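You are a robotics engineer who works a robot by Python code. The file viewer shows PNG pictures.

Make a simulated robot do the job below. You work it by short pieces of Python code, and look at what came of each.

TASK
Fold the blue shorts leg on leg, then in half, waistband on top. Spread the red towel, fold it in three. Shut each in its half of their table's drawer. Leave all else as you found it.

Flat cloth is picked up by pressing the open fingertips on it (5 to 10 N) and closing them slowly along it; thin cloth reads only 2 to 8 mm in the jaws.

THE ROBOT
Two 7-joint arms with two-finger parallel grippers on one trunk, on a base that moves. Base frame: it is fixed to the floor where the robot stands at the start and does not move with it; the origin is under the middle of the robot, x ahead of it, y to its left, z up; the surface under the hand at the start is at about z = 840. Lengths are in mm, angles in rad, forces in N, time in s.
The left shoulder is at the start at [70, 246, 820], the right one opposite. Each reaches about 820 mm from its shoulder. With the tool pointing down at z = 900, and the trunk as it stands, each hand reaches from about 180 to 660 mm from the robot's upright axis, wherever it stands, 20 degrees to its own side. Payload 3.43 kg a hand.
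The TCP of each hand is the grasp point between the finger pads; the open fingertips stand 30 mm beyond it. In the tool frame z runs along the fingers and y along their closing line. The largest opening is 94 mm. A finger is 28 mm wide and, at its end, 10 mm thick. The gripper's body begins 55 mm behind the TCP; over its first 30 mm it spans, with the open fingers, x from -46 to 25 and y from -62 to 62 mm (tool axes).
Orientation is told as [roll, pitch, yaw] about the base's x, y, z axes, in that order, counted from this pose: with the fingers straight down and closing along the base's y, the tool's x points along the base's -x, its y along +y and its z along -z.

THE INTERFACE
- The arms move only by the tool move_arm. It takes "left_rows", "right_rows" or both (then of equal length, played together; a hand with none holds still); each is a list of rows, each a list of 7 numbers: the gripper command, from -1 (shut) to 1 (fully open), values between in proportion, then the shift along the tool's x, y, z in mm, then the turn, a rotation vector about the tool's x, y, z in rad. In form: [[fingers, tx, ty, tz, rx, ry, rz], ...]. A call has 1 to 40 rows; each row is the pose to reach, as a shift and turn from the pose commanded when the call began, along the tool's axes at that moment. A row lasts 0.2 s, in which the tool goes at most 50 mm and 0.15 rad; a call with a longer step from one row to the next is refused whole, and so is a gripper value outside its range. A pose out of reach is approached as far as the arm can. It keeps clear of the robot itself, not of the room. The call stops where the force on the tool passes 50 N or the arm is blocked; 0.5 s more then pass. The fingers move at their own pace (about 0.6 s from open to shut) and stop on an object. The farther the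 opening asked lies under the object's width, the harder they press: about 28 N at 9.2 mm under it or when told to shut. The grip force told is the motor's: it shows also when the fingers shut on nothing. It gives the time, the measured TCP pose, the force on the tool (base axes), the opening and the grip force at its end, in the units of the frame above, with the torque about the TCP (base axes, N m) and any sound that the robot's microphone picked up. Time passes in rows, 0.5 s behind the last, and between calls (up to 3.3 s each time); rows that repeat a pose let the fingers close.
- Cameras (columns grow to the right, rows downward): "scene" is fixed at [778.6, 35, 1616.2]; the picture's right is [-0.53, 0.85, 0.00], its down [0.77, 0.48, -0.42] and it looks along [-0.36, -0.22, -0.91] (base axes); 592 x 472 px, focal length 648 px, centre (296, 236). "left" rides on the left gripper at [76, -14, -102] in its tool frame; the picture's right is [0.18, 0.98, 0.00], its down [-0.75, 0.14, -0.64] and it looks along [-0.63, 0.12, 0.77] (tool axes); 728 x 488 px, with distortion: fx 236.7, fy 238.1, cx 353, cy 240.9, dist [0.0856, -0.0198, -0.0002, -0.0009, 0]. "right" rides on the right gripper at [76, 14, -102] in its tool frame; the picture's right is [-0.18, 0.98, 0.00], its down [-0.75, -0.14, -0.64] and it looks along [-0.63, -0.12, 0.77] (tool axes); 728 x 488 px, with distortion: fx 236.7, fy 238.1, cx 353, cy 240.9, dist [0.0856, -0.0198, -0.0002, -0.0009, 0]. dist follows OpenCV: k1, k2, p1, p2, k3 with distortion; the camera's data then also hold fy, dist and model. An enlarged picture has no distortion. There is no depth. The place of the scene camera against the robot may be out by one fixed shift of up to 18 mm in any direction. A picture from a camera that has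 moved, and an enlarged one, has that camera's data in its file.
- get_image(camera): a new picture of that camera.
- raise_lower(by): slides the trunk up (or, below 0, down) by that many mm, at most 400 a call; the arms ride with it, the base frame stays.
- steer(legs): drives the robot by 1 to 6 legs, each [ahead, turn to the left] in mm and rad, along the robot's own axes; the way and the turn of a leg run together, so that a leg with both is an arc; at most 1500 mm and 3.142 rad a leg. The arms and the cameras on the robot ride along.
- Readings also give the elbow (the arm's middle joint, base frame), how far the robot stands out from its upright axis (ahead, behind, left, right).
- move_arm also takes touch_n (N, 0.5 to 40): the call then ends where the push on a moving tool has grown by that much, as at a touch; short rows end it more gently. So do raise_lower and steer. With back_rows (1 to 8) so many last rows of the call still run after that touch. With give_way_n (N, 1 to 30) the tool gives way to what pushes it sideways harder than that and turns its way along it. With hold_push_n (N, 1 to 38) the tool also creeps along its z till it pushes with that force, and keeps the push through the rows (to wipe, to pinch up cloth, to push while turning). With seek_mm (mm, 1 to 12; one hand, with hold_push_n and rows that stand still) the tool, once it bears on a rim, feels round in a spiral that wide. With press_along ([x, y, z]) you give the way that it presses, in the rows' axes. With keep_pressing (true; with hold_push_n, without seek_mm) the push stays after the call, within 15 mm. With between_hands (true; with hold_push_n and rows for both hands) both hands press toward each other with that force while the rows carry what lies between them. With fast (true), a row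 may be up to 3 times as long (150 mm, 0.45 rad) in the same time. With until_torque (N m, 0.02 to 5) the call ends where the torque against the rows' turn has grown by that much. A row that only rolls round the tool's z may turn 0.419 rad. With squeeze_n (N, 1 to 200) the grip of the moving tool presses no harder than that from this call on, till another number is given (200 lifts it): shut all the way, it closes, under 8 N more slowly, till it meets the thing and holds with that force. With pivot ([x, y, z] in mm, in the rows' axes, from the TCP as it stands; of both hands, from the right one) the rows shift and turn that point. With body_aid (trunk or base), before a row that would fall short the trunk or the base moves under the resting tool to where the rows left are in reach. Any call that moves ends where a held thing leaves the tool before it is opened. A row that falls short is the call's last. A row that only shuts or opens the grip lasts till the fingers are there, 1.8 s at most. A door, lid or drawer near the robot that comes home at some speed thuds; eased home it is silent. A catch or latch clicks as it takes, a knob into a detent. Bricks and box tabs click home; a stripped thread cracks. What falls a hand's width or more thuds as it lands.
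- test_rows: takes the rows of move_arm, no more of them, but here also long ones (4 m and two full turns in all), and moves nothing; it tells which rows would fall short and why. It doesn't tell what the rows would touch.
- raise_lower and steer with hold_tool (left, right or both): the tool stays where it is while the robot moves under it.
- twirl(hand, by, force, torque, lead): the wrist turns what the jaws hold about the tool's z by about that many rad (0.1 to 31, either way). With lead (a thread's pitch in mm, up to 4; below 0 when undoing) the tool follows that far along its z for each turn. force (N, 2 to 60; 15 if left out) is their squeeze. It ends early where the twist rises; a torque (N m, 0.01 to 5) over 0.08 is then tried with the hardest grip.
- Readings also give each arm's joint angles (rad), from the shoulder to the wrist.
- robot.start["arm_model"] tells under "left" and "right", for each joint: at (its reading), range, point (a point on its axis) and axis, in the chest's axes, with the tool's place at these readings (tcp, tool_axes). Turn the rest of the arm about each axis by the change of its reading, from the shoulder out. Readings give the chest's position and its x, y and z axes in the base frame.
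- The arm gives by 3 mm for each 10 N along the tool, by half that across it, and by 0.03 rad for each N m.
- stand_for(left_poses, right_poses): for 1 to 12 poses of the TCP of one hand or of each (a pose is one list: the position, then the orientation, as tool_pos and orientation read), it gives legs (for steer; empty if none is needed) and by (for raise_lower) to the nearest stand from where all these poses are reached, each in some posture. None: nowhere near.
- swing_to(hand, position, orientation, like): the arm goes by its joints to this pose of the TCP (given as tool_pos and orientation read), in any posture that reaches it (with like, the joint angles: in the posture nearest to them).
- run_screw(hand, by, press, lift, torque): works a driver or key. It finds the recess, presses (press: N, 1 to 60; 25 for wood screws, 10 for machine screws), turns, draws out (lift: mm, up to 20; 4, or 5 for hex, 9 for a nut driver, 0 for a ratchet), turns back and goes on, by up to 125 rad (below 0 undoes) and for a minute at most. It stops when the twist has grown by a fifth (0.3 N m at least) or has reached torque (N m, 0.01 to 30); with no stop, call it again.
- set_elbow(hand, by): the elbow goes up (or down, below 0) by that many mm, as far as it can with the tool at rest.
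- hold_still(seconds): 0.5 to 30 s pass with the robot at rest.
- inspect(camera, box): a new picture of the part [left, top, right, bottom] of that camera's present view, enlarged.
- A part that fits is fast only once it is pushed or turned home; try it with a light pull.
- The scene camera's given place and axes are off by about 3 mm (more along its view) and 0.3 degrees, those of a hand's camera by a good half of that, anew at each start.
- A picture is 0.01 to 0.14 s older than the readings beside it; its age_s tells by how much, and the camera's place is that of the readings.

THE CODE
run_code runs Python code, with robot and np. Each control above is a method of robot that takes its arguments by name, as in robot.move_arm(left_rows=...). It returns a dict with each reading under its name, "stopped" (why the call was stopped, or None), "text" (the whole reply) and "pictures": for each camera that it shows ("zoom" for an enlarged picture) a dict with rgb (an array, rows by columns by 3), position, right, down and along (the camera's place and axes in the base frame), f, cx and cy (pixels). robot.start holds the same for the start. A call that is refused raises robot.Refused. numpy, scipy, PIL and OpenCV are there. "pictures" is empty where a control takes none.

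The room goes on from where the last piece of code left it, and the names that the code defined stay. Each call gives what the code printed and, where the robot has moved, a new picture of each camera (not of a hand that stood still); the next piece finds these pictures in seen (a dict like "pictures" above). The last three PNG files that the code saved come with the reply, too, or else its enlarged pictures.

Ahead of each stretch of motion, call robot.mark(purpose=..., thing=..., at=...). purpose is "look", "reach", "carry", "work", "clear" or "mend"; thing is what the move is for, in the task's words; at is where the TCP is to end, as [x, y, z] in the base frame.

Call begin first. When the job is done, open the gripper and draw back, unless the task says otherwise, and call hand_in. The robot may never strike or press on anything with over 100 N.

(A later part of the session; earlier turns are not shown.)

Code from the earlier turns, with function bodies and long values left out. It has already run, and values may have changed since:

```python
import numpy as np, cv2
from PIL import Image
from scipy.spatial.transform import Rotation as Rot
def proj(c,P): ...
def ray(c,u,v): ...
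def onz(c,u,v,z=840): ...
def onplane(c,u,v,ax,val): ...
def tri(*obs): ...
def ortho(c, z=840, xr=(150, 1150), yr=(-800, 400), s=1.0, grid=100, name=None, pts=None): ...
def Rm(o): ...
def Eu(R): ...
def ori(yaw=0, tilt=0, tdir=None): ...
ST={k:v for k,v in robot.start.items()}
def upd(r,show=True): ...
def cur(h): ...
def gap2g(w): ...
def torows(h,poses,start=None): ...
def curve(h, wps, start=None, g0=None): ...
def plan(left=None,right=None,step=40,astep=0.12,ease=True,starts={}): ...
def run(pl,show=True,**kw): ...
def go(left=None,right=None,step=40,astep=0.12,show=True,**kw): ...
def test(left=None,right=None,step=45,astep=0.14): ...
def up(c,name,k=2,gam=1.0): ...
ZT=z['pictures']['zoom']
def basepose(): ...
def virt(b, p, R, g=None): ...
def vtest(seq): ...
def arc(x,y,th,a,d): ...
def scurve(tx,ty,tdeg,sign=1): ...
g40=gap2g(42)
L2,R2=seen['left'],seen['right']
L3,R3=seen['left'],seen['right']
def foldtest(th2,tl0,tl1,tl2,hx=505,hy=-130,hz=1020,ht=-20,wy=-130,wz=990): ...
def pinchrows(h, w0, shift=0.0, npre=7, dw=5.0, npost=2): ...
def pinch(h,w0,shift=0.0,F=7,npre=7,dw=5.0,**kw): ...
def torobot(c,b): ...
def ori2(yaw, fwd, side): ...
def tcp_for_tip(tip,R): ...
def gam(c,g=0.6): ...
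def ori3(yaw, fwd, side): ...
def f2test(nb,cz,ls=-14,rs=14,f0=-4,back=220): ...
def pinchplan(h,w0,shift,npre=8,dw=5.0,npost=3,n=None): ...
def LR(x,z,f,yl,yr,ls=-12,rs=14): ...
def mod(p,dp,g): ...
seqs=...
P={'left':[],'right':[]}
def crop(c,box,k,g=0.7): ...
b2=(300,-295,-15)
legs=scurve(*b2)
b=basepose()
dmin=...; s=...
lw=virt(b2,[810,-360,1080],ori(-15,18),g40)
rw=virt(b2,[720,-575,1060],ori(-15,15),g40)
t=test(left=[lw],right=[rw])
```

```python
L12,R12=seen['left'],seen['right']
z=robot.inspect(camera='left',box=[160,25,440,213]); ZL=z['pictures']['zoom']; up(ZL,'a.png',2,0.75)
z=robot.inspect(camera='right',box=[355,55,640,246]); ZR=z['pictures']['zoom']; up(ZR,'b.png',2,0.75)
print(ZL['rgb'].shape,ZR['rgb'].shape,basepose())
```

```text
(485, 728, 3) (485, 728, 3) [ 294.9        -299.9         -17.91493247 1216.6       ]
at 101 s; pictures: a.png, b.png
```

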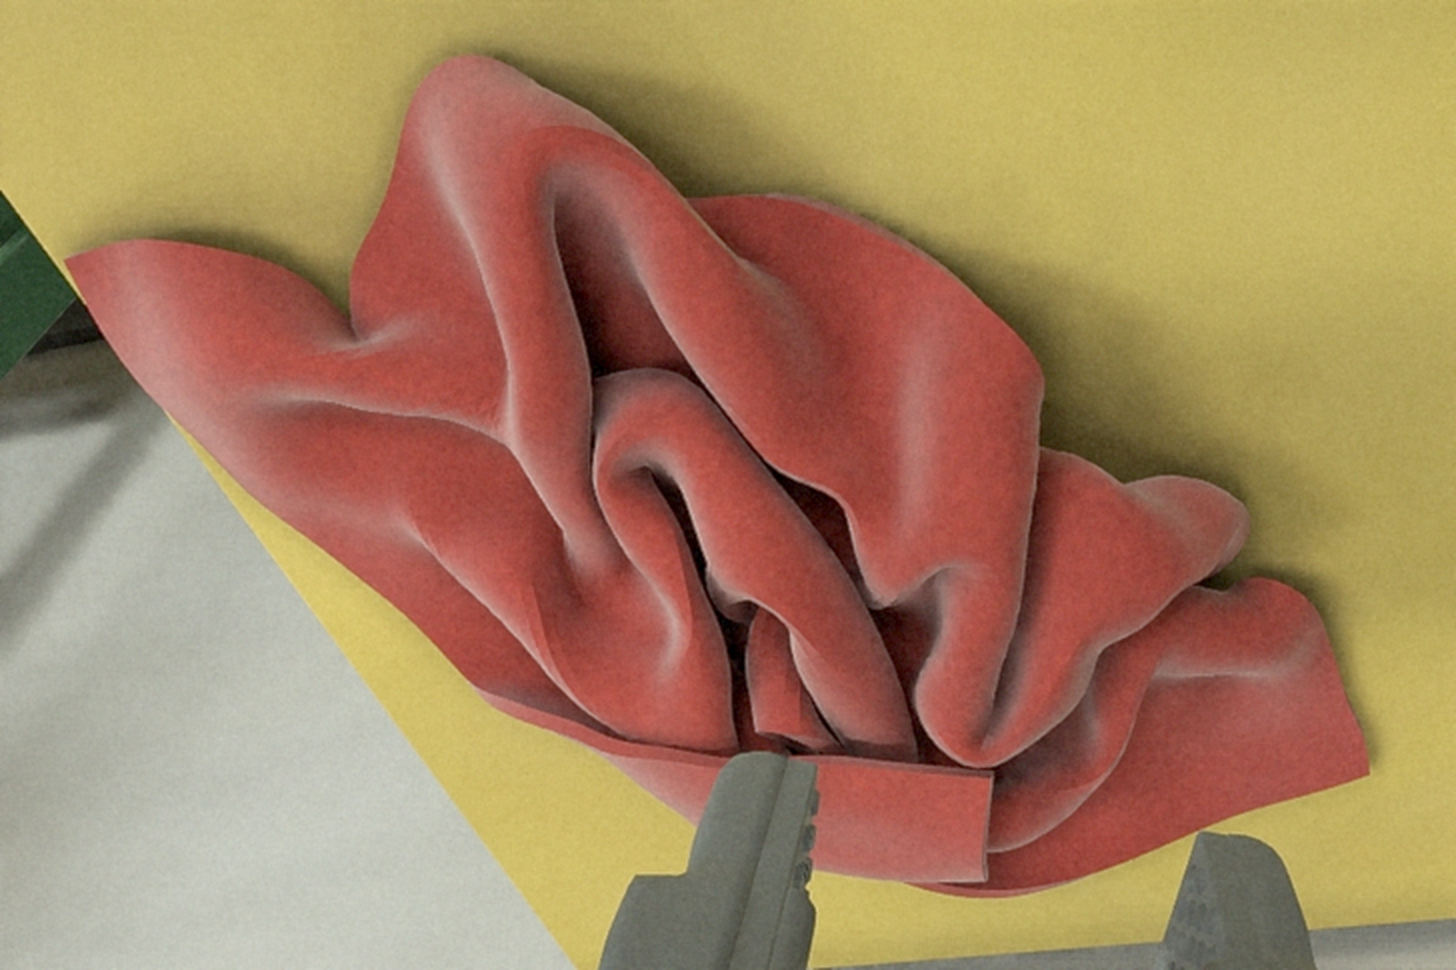

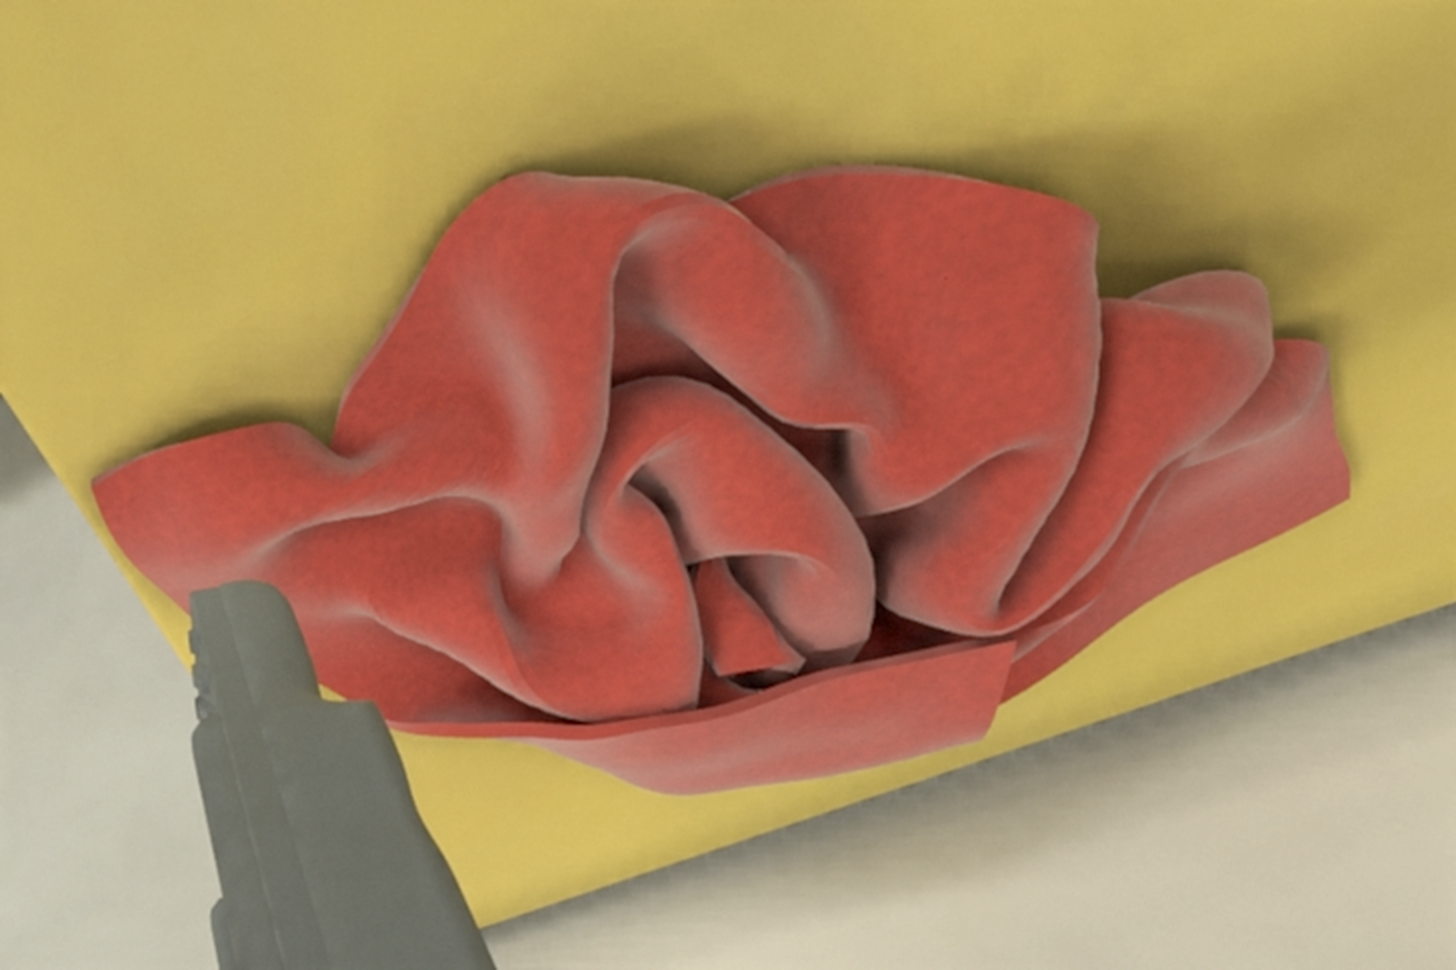

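```python
def t2(a,b,k=2): return tri((ZL,a[0]/k,a[1]/k),(ZR,b[0]/k,b[1]/k))
B=t2((992,771),(1015,642));C=t2((65,259),(92,483));Aa=t2((1369,774),(1350,497))
print('B',B,'C',C,'A',Aa)
print('curl back',t2((987,881),(986,738)),'mid thing',t2((757,732),(718,675)),'hump',t2((1043,378),(1097,225)),'ridge next to B',t2((980,767),(995,636)))
# edge B->C by epipolar match of traced polylines
el=np.array([(992,771),(900,764),(820,758),(700,752),(620,738),(540,710),(480,688),(410,615),(300,530),(220,462),(130,375),(65,259)])/2
er=np.array([(1015,642),(900,655),(800,678),(720,705),(600,725),(480,724),(385,718),(325,687),(250,640),(190,610),(130,565),(92,483)])/2
erd=np.array([np.interp(np.linspace(0,len(er)-1,400),np.arange(len(er)),er[:,i]) for i in(0,1)]).T
pts=[]
for j,(u,v) in enumerate(el):
    c=[(tri((ZL,u,v),(ZR,a,b_)),i) for i,(a,b_) in enumerate(erd)]
    c=[(r_[1][0]+0.01*abs(i/399*11-j),r_[0]) for r_,i in c if 836<r_[0][2]<920]
    if c: e,p=min(c,key=lambda x:x[0]); pts.append(p); print(p,round(e,1))
print('length',np.linalg.norm(np.diff(np.array(pts),axis=0),axis=1).sum())
print('table edge',onz(ZL,0,95,840).round(),onz(ZL,285,483,840).round(),onz(ZR,0,197,840).round(),onz(ZR,241,464,840).round())
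ortho(gam(ZR,0.8),z=845,xr=(720,1100),yr=(-680,-260),s=2.6,grid=50,name='c.png')
```

```text
B (array([ 928.9, -419.8,  902.8]), [2.2, 2.2]) C (array([ 805.1, -618.8,  849.4]), [0.1, 0.1]) A (array([ 983.1, -313.1,  853.6]), [1.2, 1.2])
curl back (array([ 964.1, -425.3,  906.8]), [0.6, 0.6]) mid thing (array([ 923. , -484.5,  886.5]), [0.9, 0.9]) hump (array([ 845. , -398.1,  868. ]), [0.4, 0.4]) ridge next to B (array([ 929.2, -423. ,  899.6]), [1.4, 1.4])
[ 928.9 -419.8  902.8] 2.2
[ 913.7 -439.8  912. ] 0.0
[ 918.2 -463.   902.8] 0.0
[ 907.5 -490.8  909.8] 0.0
[ 900.1 -509.   911.2] 0.0
[ 944.5 -569.3  842.2] 0.0
[ 921.5 -573.   859.4] 0.0
[ 904.7 -590.3  846.3] 0.1
[ 872.  -601.7  853. ] 0.0
[ 853.1 -613.   851.1] 0.1
[ 829.5 -620.   852.3] 0.0
[ 805.1 -618.8  849.4] 0.1
length 367.2559127926395
table edge [ 794. -631.  840.] [1073. -616.  840.] [ 776. -630.  840.] [1090. -570.  840.]
at 101 s; pictures: c.png
```

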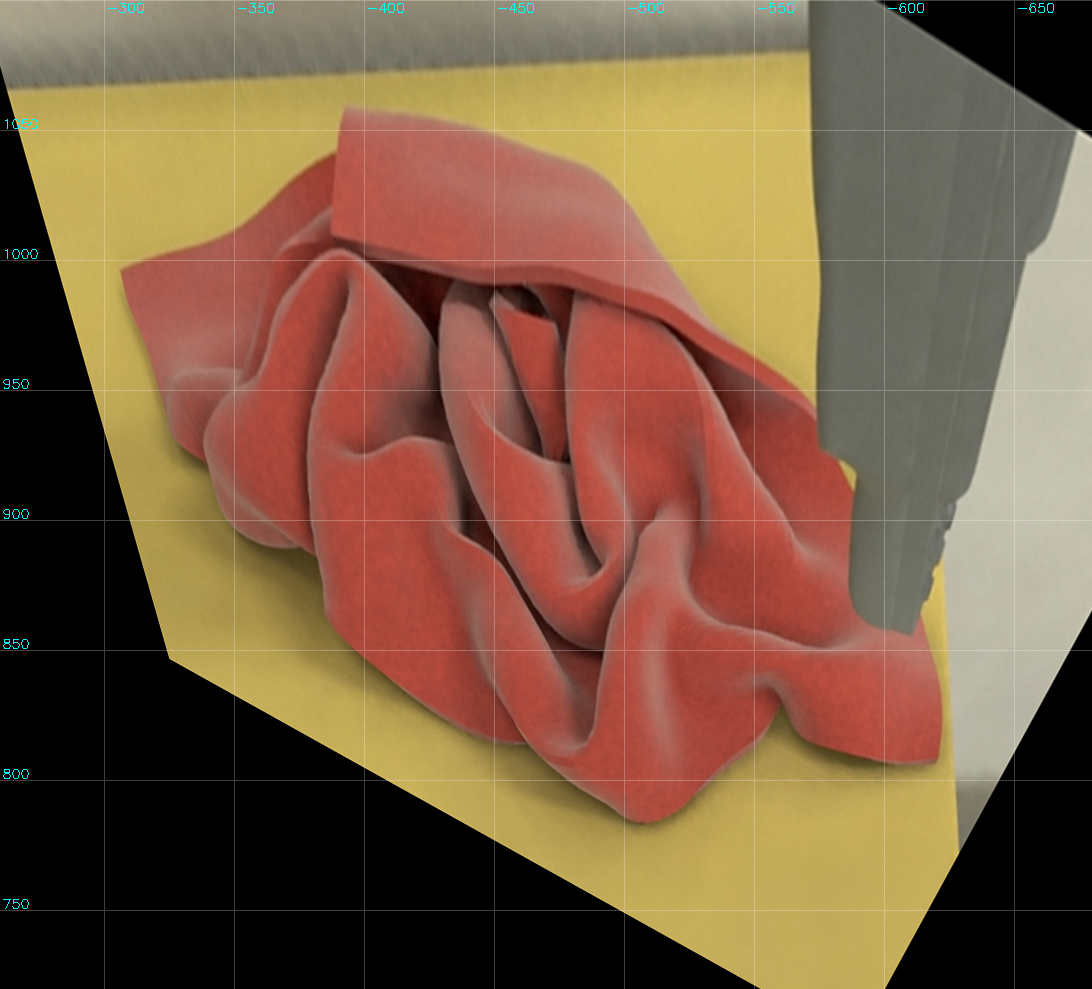

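```python
RB=ori3(-90,42,-5); RC=ori(0,0)
RC=Rot.from_euler('x',5,degrees=True).as_matrix()@ori(2,0)   # outer (right) finger a little lower
print(RC[:,1],RC[:,2])
g46=gap2g(46)
Lw=[([830,-410,1020],ori3(-55,30,-3),g46),(tcp_for_tip([895,-440,945],RB),RB,g46)]
Rw=[([780,-607,985],ori(-5,6),g46),(tcp_for_tip([825,-603,885],RC),RC,g46)]
t=test(left=Lw+[(tcp_for_tip([955,-440,900],RB),RB,g46)],right=Rw+[(tcp_for_tip([825,-603,842],RC),RC,g46)])
if 'every row' in t['text']:
    robot.mark(purpose='reach',thing="red towel",at=[float(x) for x in Lw[-1][0]])
    r=go(left=Lw,right=Rw,step=35,astep=0.13)
    z=robot.inspect(camera='left',box=[250,90,470,270]); ZL2=z['pictures']['zoom']; up(ZL2,'a.png',2,0.75)
```

```text
[-0.0348995   0.99558784  0.08710265] [ 0.          0.08715574 -0.9961947 ]
13 rows: every row is in reach
t=104.2 stopped=None
 left: p=[875.1, -439.1, 967.1] o=[0.735, -0.059, -1.569] F=[-3.4, -0.4, 2.2] gap=46.4 gf=0.1 elb=[727.0, -118.0, 1228.0]
 right: p=[824.7, -605.3, 914.6] o=[0.086, -0.003, 0.031] F=[-0.5, -1.1, -0.8] gap=45.0 gf=0.0 elb=[531.0, -711.0, 1240.0]
 base=[295.4, -301.8, -0.31] chest=[295.0, -299.9, 1216.9]
 left joints allow a turn about the tool's z of: [3.84, -2.967] | right joints allow a turn about the tool's z of: [3.142, -3.84] | stops so far: 1
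at 104 s; pictures: scene, right, left, a.png
```

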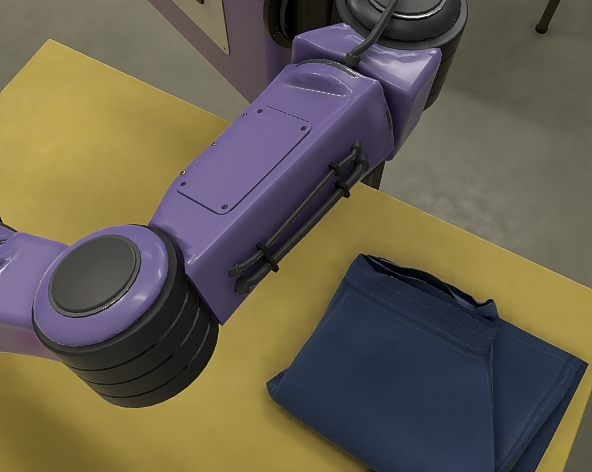

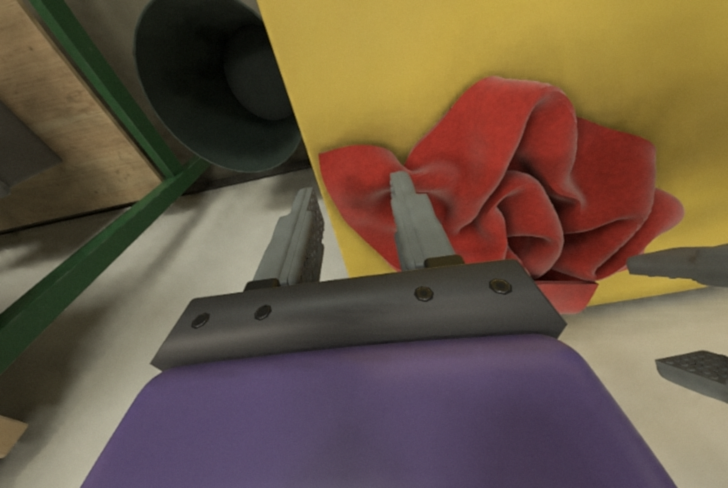

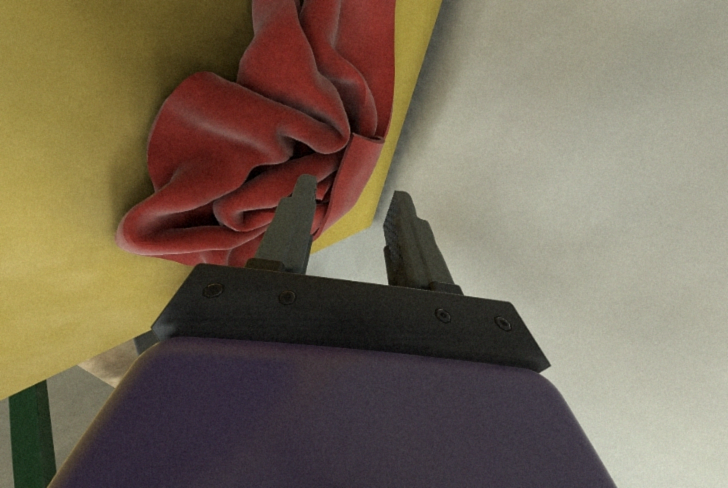

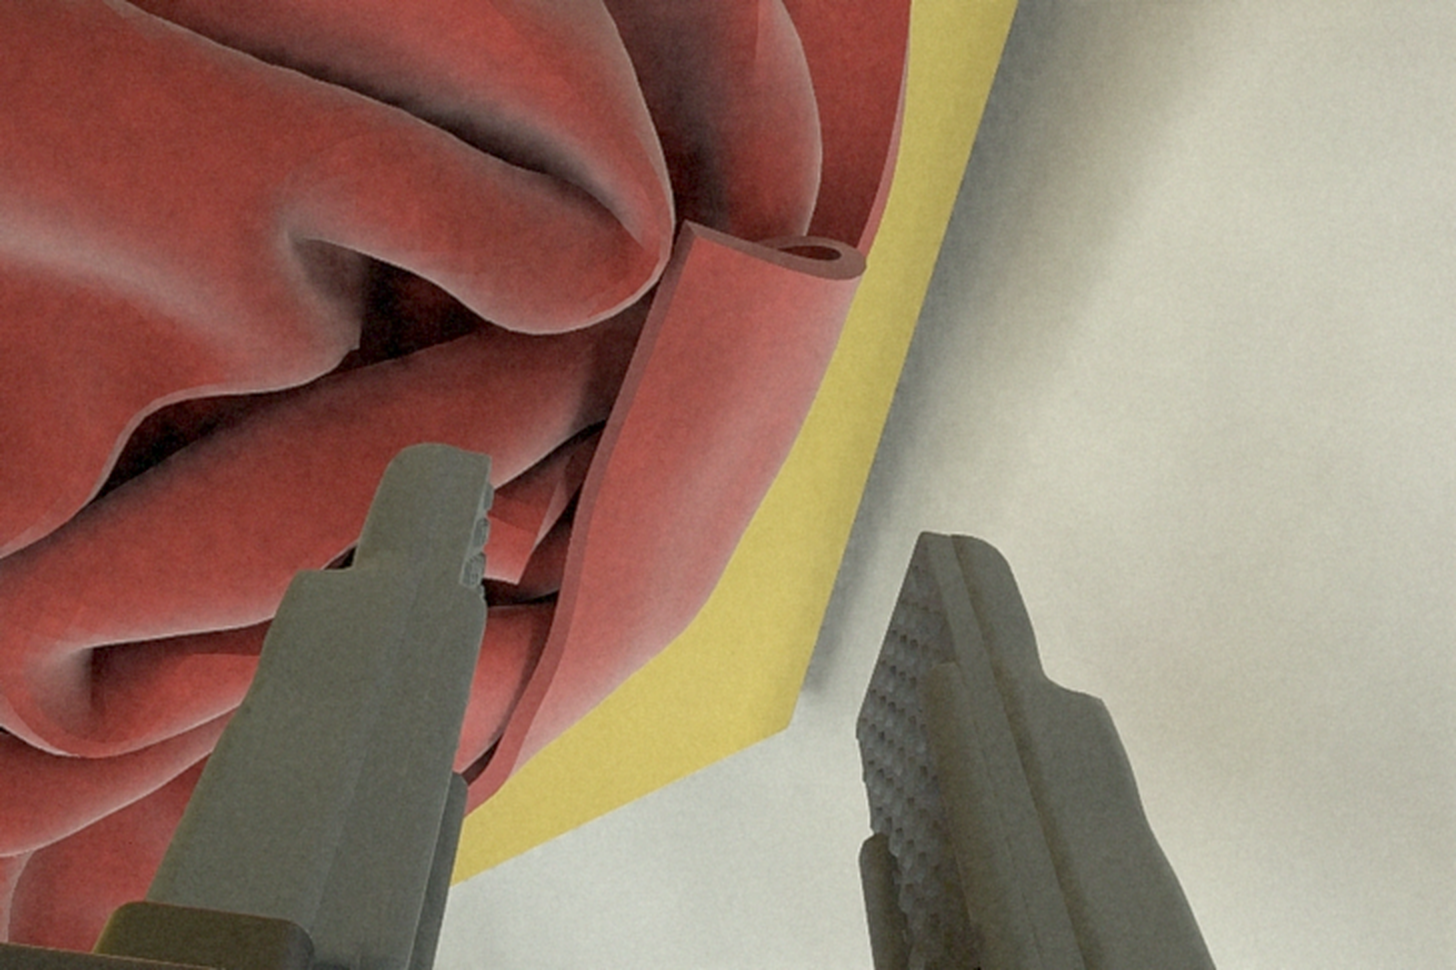

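```python
L13,R13=seen['left'],seen['right']
z=robot.inspect(camera='right',box=[470,200,660,330]); ZR2=z['pictures']['zoom']; up(ZR2,'a.png',2,0.75)
z=robot.inspect(camera='right',box=[280,110,460,240]); ZR3=z['pictures']['zoom']; up(ZR3,'b.png',1.5,0.75)
print('B',tri((ZL,496,385.5),(ZR,507.5,321),(ZL2,346,111),(R13,598,284)))
print('B',tri((ZR,507.5,321),(ZL2,346,111),(R13,598,284)))
print('curl',tri((ZL,493.5,440.5),(ZR,493,369),(ZL2,431,137),(R13,585,308)))
print('mid',tri((ZL,378.5,366),(ZR,359,337.5),(ZL2,258,291)))
print('C',tri((ZL,32.5,129.5),(ZR,46,241.5),(R13,320,154)))
```

```text
B (array([ 931.4, -420. ,  900.1]), [2.1, 2.7, 2.1, 1.8])
B (array([ 932.1, -420.1,  900.4]), [2.1, 2.8, 1.1])
curl (array([ 959.7, -425.2,  907.8]), [1.8, 2.6, 0.9, 3.3])
mid (array([ 921.6, -484.5,  886.9]), [0.7, 1.6, 1.5])
C (array([ 805.5, -619.1,  849. ]), [0.3, 0.3, 0.5])
at 104 s; pictures: a.png, b.png
```

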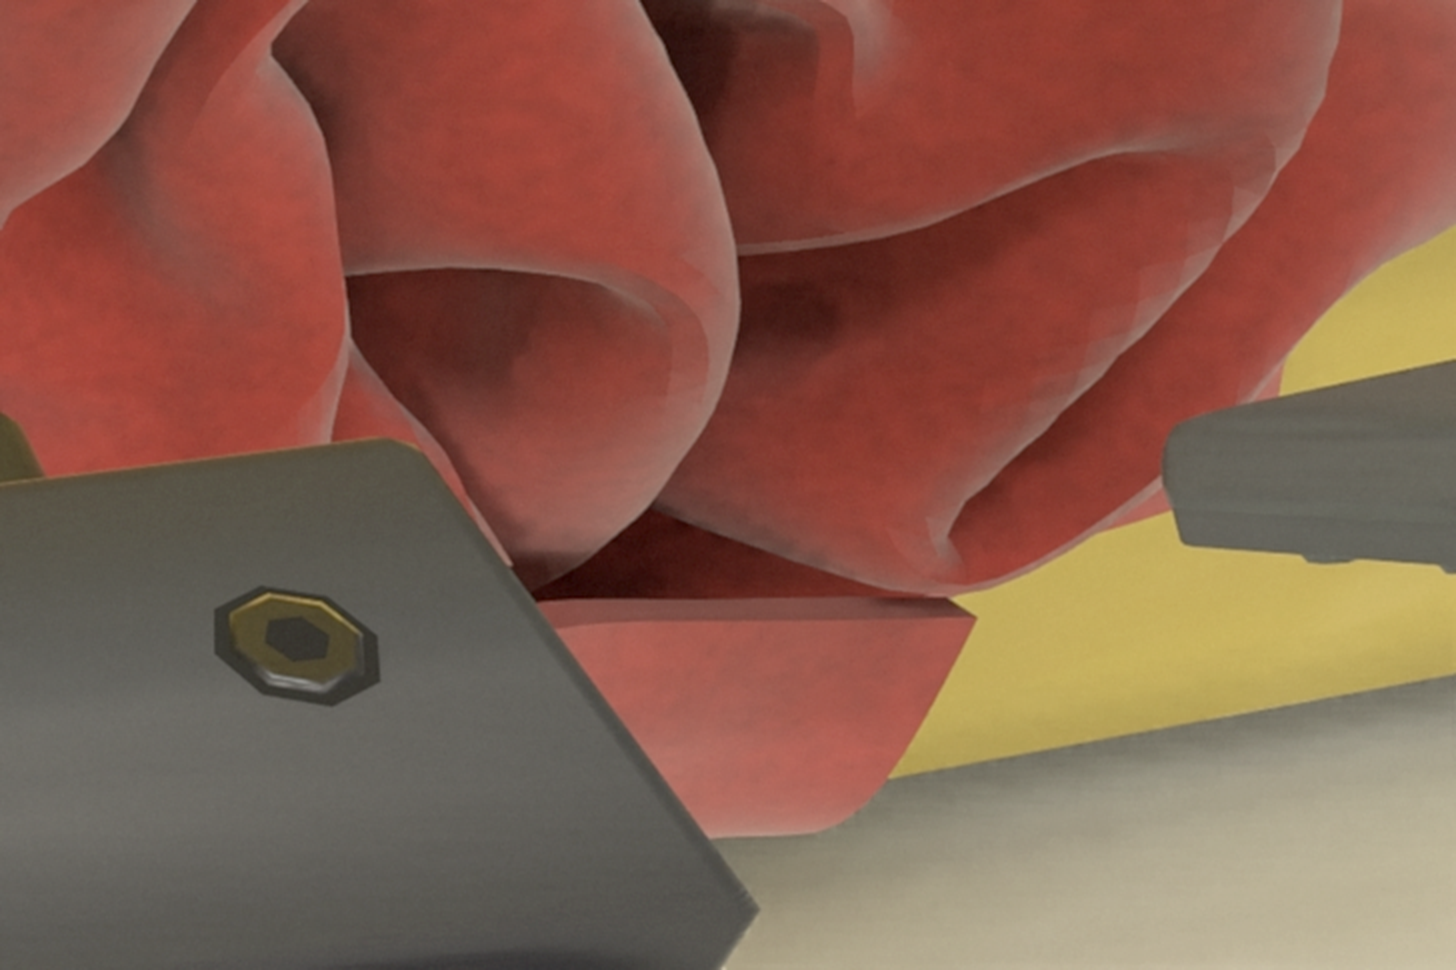

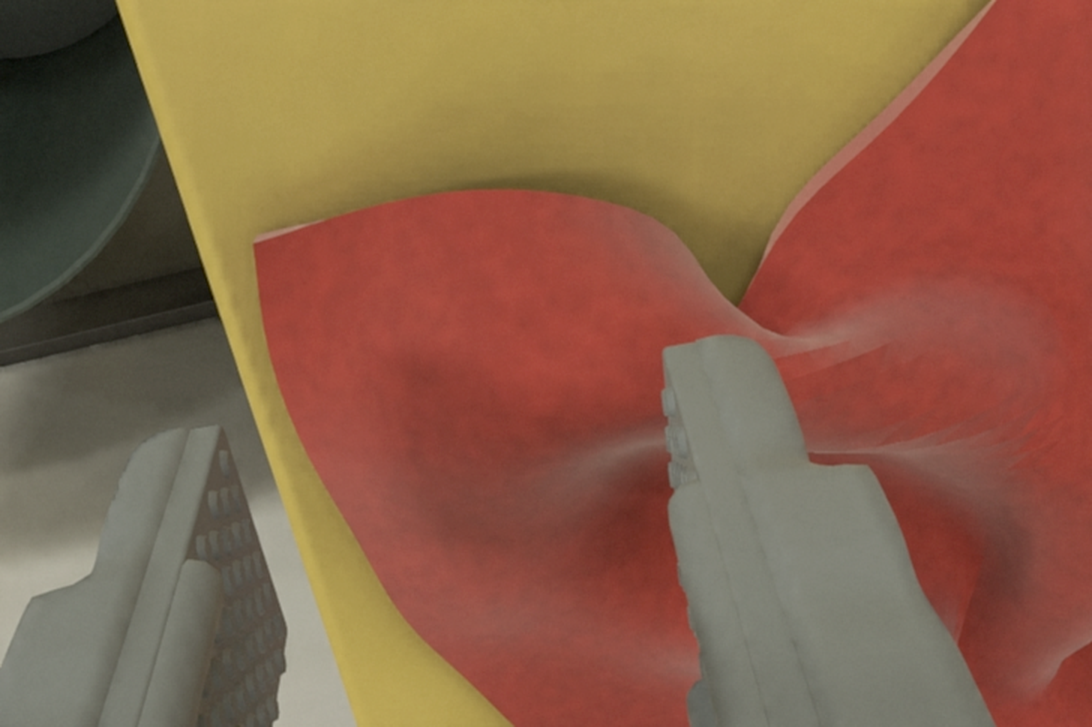

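```python
RB=ori3(-93,50,0); print(RB.round(2))
def lowtip(p,R,w,sgn=1): return np.array(p,float)+sgn*w/2*R[:,1]-30*R[:,2]
Lw=[(lowtip([908,-448,912],RB,46),RB,g46),(lowtip([922,-448,894],RB,46),RB,g46),(lowtip([942,-448,886],RB,46),RB,g46)]
t=test(left=Lw,step=8)
if 'every row' in t['text']:
    robot.mark(purpose='reach',thing="red towel",at=[float(x) for x in Lw[-1][0]])
    r=go(left=Lw,step=8,astep=0.08)
    z=robot.inspect(camera='left',box=[270,110,440,260]); up(z['pictures']['zoom'],'a.png',1.6,0.7)
    z=robot.inspect(camera='right',box=[500,220,680,345]); up(z['pictures']['zoom'],'b.png',1.4,0.7)
```

```text
[[-0.03  0.64  0.76]
 [ 1.   -0.01  0.05]
 [ 0.04  0.76 -0.64]]
11 rows: every row is in reach
t=106.8 stopped=None
 left: p=[934.1, -449.1, 922.5] o=[0.871, 0.037, -1.545] F=[-3.4, -0.6, 2.5] gap=46.4 gf=0.0 elb=[717.0, -166.0, 1195.0]
 right: p=[825.0, -605.1, 914.5] o=[0.086, -0.003, 0.031] F=[-0.5, -0.7, -0.1] gap=45.0 gf=0.1 elb=[531.0, -711.0, 1240.0]
 base=[295.4, -301.8, -0.31] chest=[295.3, -299.7, 1216.6]
 left joints allow a turn about the tool's z of: [3.665, -2.793] | stops so far: 1
at 107 s; pictures: scene, left, a.png, b.png
```

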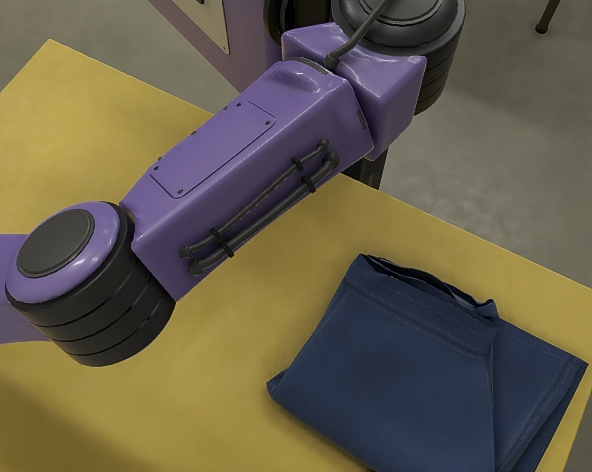

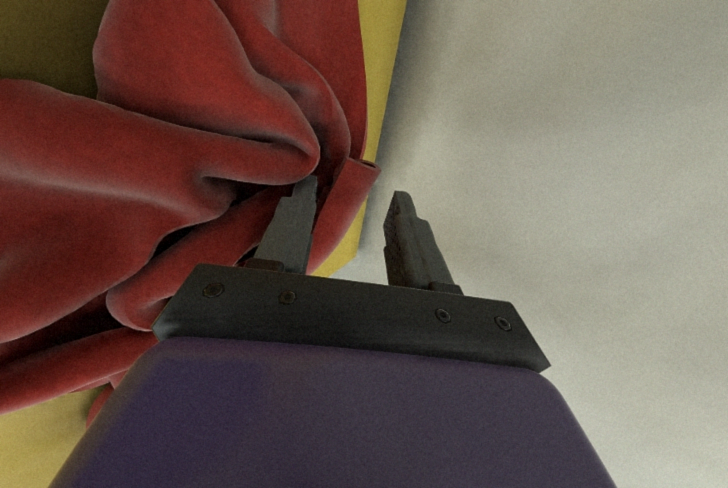

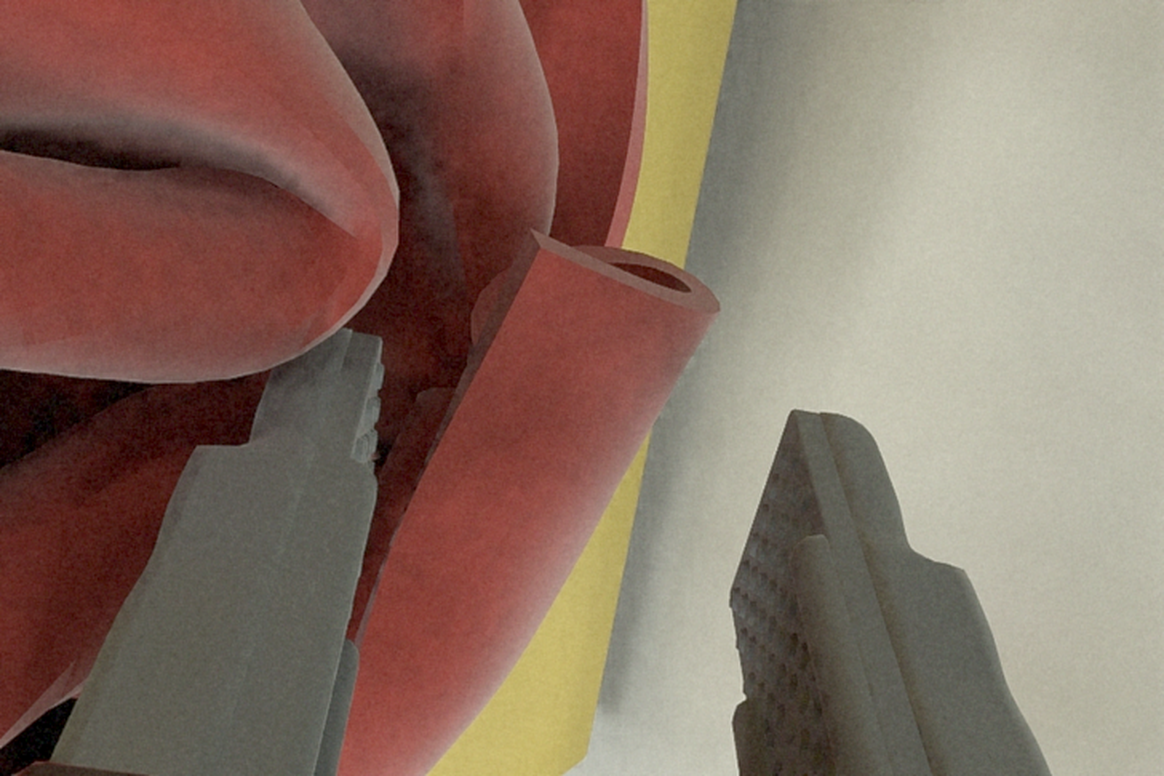

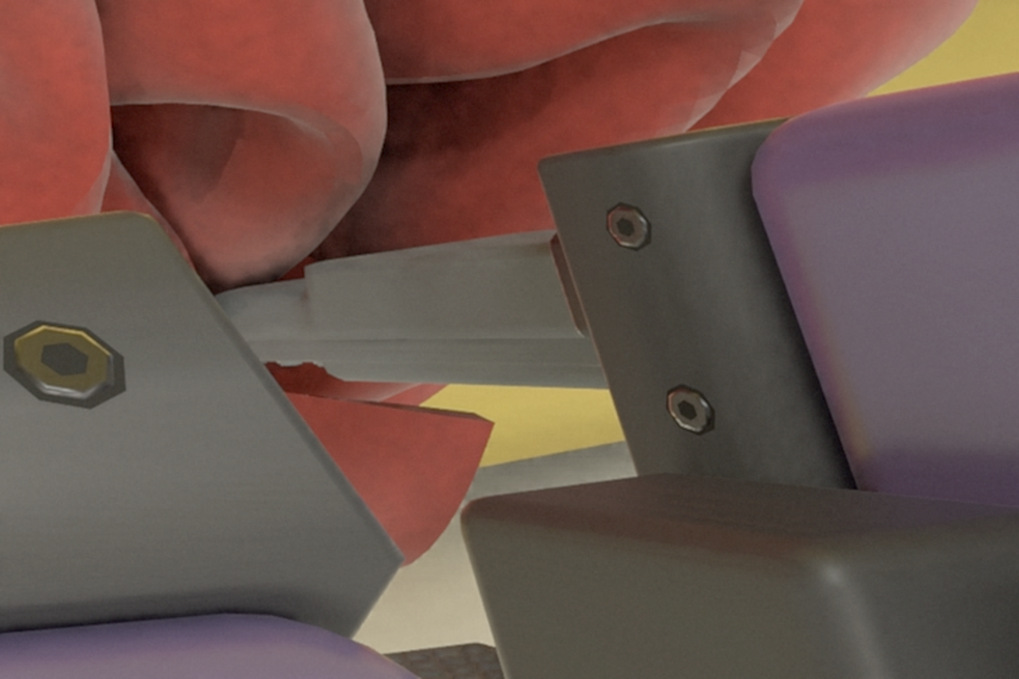

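```python
Za=robot.inspect(camera='left',box=[270,110,440,260])['pictures']['zoom']; Zb=robot.inspect(camera='right',box=[500,220,680,345])['pictures']['zoom']
p,R=cur('left')
for nm,a,b in (('B',(540,245),(494,422)),('curl',(718,305),(415,558))):
    q,e=tri((Za,a[0]/1.6,a[1]/1.6),(Zb,b[0]/1.4,b[1]/1.4)); print(nm,q,e,'tool',(R.T@(q-p)).round(1))
# where the flap's free edge crosses the finger's middle plane
for u,v in ((500,300),(460,390),(420,480),(385,570)):
    d=ray(Za,u/1.6,v/1.6); o=Za['position']; 
    print([(R.T@(o+d*((xx-(R.T@(o-p))[0])/(R.T@d)[0])-p)).round() for xx in (14,0,-14)])
```

```text
B [ 951.1 -422.1  899.4] [1.5, 1.5] tool [25.7 -7.  29. ]
curl [ 976.5 -430.3  907.2] [0.9, 0.9] tool [17.1 15.4 43.1]
[array([ 14., -12.,  41.]), array([ -0., -11.,  73.]), array([-14., -10., 105.])]
[array([ 14., -15.,  17.]), array([  0., -15.,  43.]), array([-14., -15.,  70.])]
[array([ 14., -17.,  -2.]), array([  0., -18.,  21.]), array([-14., -18.,  43.])]
[array([ 14., -19., -17.]), array([  0., -20.,   3.]), array([-14., -21.,  22.])]
at 107 s; pictures: 198_zoom.png, 199_zoom.png
```

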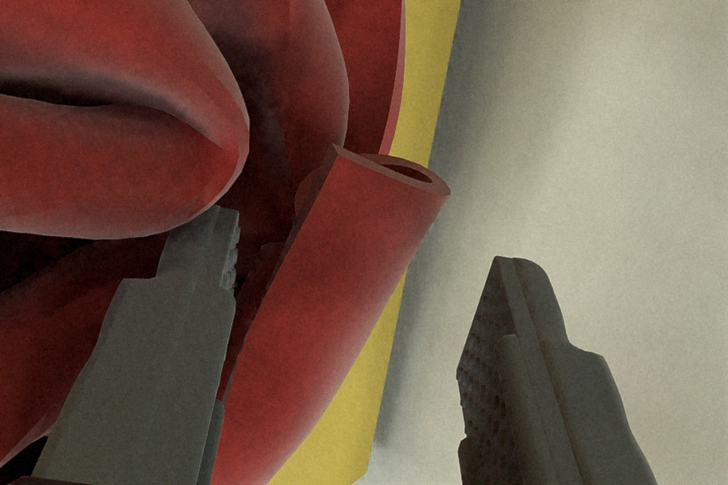

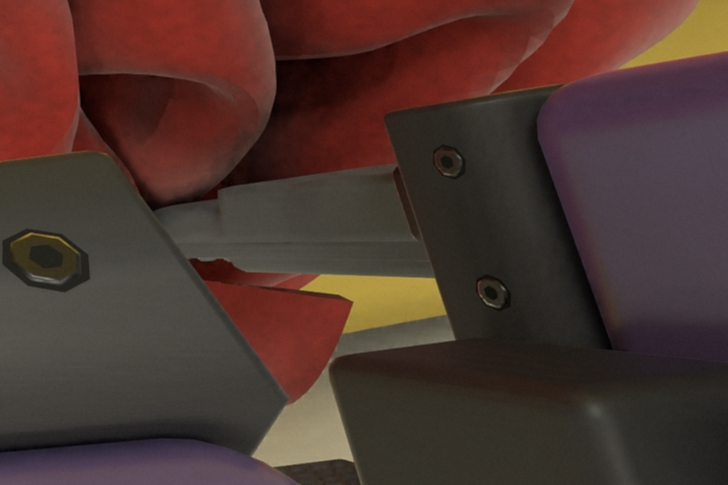

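```python
R2_=ori3(-93,17,0); tip=np.array([943,-447,886.])
P=[]
for f in np.linspace(0,1,7)[1:]:
    Rf=ori3(-93,50-33*f,0); w=46+14*min(1,2*f); P.append((lowtip(tip,Rf,w),Rf,gap2g(w)))
P.append(P[-1])
for w in (54,48,42,36,30,24,18,12,6):
    P.append((lowtip(tip,R2_,w),R2_,gap2g(w)))
P+= [(P[-1][0],R2_,-1)]*3
t=robot.test_rows(left_rows=torows('left',P));print(t['text'])
if 'every row' in t['text']:
    robot.mark(purpose='reach',thing="red towel",at=[float(x) for x in P[-1][0]])
    r=run({'left':P})
    z=robot.inspect(camera='left',box=[270,110,440,260]); up(z['pictures']['zoom'],'a.png',1.6,0.7)
    z=robot.inspect(camera='right',box=[480,200,700,350]); up(z['pictures']['zoom'],'b.png',1.4,0.7)
```

```text
every row is in reach
t=111.2 stopped=None
 left: p=[937.3, -447.6, 915.8] o=[0.297, 0.01, -1.56] F=[-2.0, -2.0, 1.7] gap=2.9 gf=28.2 elb=[714.0, -171.0, 1179.0]
 right: p=[825.1, -605.1, 914.4] o=[0.086, -0.003, 0.031] F=[-1.3, 0.6, -0.9] gap=45.0 gf=0.1 elb=[531.0, -711.0, 1240.0]
 base=[295.4, -301.8, -0.31] chest=[295.3, -299.8, 1216.3]
 left joints allow a turn about the tool's z of: [2.967, -2.967] | stops so far: 1
at 111 s; pictures: scene, left, a.png, b.png
```

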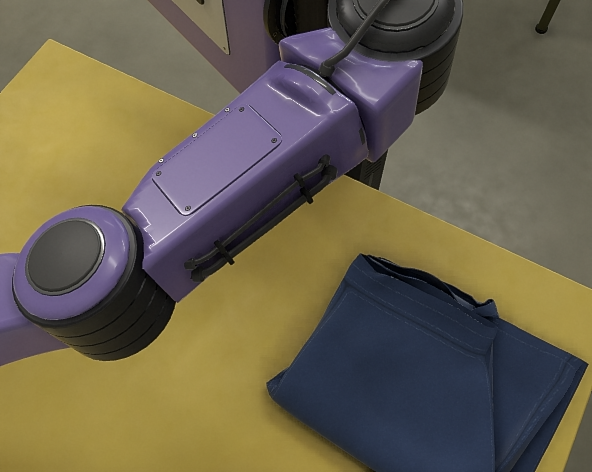

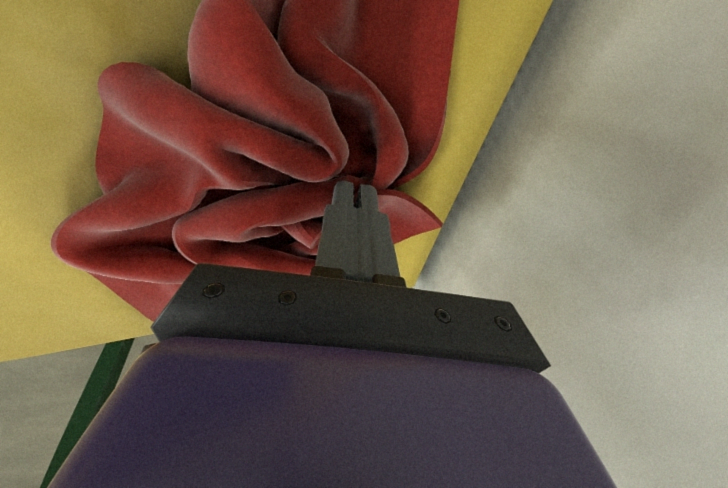

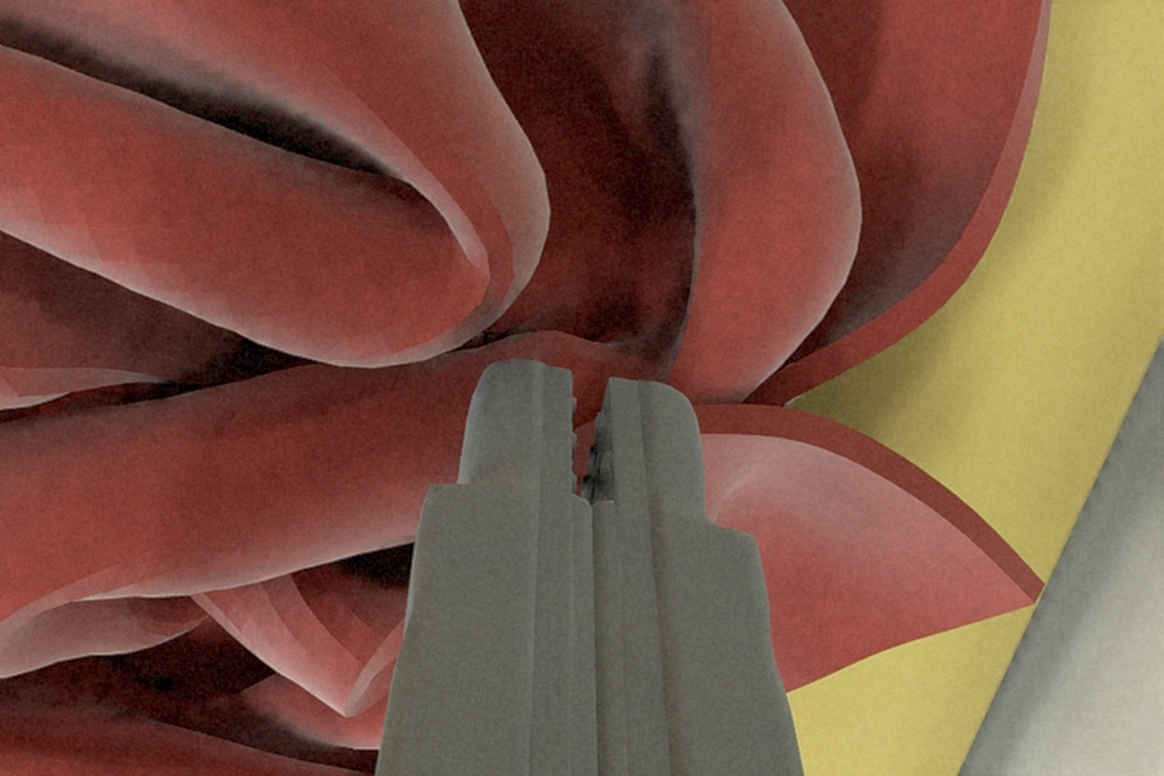

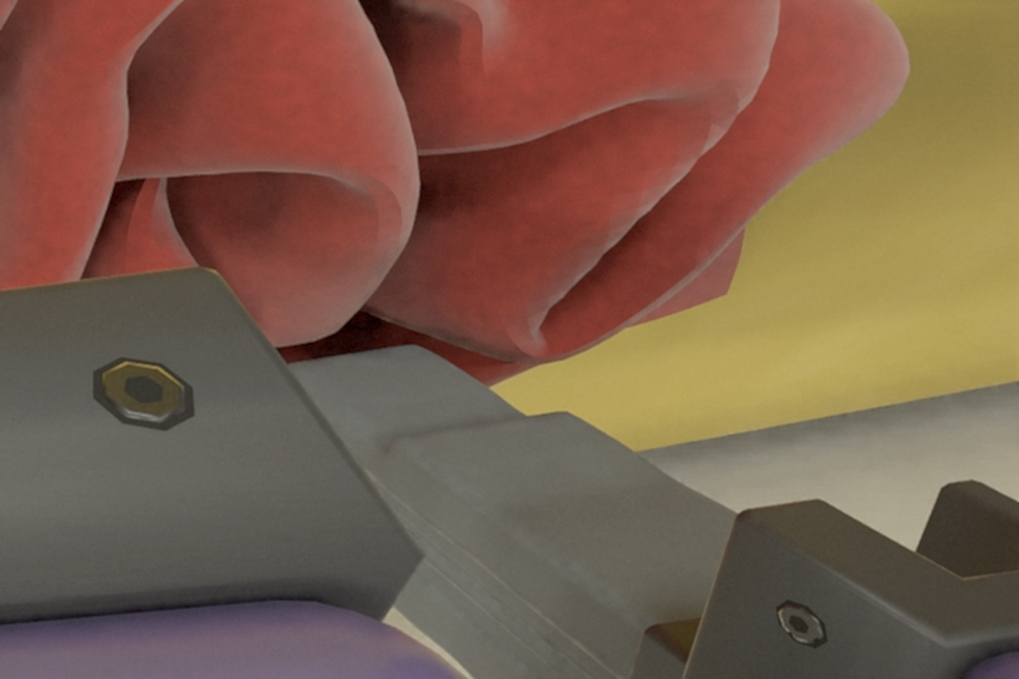

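```python
L14=seen['left']
z=robot.inspect(camera='left',box=[330,120,500,290]); Za=z['pictures']['zoom']; up(Za,'a.png',1.6,0.7)
for zz in (845,855,865,875): print(zz,onz(L14,442,225,zz).round(),onz(L14,396,242,zz).round(),onz(L14,400,191,zz).round())
print('table far edge',onz(L14,550,2,840).round(),onz(L14,415,285,840).round())
ortho(gam(L14,0.7),z=846,xr=(850,1130),yr=(-640,-280),s=3,grid=50,name='b.png')
print(ST['left_contact_force'])
```

```text
845 [1072. -502.  845.] [1023. -523.  845.] [1006. -462.  845.]
855 [1061. -494.  855.] [1015. -514.  855.] [ 999. -457.  855.]
865 [1050. -486.  865.] [1007. -505.  865.] [ 992. -452.  865.]
875 [1039. -478.  875.] [ 999. -495.  875.] [ 985. -446.  875.]
table far edge [1067. -336.  840.] [1085. -610.  840.]
[-2.0, -2.0, 1.7]
at 111 s; pictures: a.png, b.png
```

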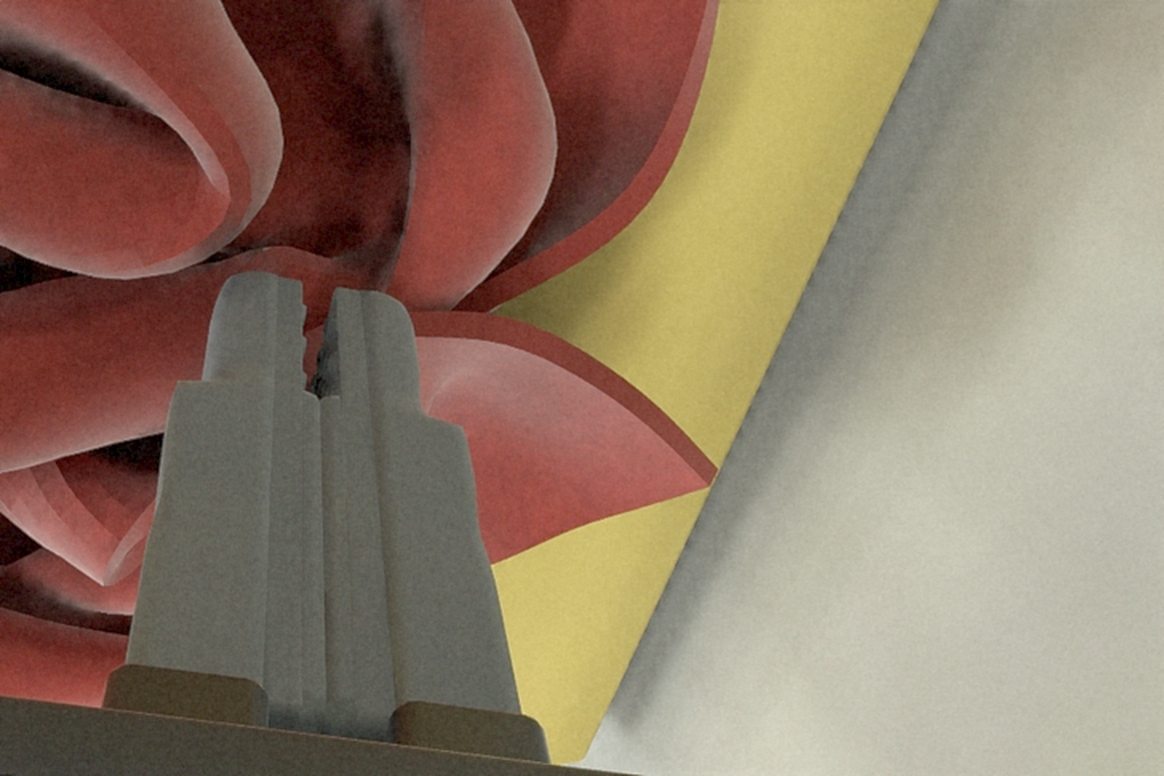

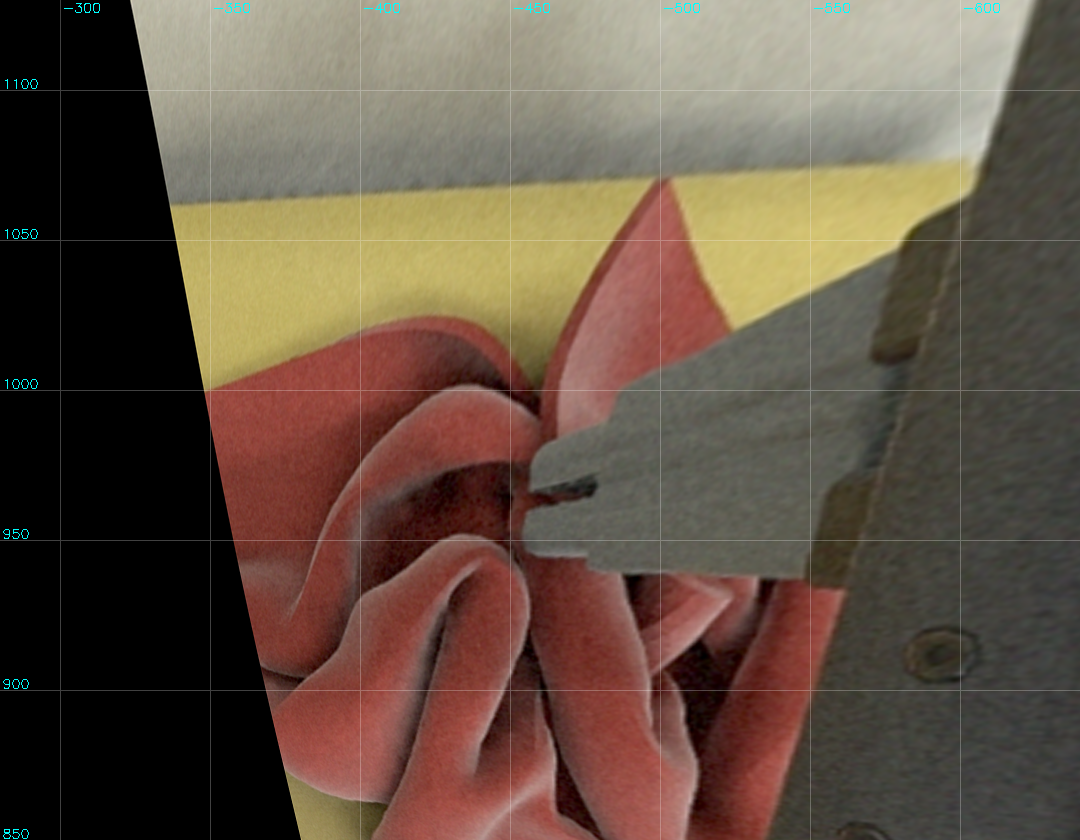

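```python
A=tuple(basepose()[:2]); th=basepose()[2]
up_=(None,([930,-447,990],ori3(-90,25,0)),cur('right'))
for th2,cz in ((th,1217),(-30,1217),(-30,1140),(-36,1140)):
  for yaw,tl in ((-75,25),(-75,33),(-75,42)):
    b=(*A,th2,cz); Rb=ori(yaw,tl,-25)
    print(round(th2),cz,yaw,tl,end=' : ')
    seq=[up_,(b,up_[1],cur('right')),(b,(tcp_for_tip([1035,-492,880],Rb),Rb),cur('right')),(b,(tcp_for_tip([1040,-492,845],Rb),Rb),(tcp_for_tip([825,-603,842],RC),RC))]
    vtest(seq)
```

```text
-18 1217 -75 25 : left hand would fall short: row 3, 4 (row 3: the arm is stretched; short by 25.0 mm and 0.052 rad; no clear posture reaches the last pose from here; it does with the base 100.0 mm ahead and 0.0 to the left; with body_aid the robot looks for a place from which the rows are in reach)
-18 1217 -75 33 : left hand would fall short: row 4 (row 4: the arm is stretched; short by 22.0 mm and 0.0 rad; the last pose is in reach with the trunk moved by -50.0 mm; with body_aid the robot looks for a place from which the rows are in reach)
-18 1217 -75 42 : every row is in reach
-30 1217 -75 25 : every row is in reach
-30 1217 -75 33 : every row is in reach
-30 1217 -75 42 : every row is in reach
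-30 1140 -75 25 : every row is in reach
-30 1140 -75 33 : every row is in reach
-30 1140 -75 42 : every row is in reach
-36 1140 -75 25 : every row is in reach
-36 1140 -75 33 : every row is in reach
-36 1140 -75 42 : every row is in reach
at 111 s; pictures: scene
```

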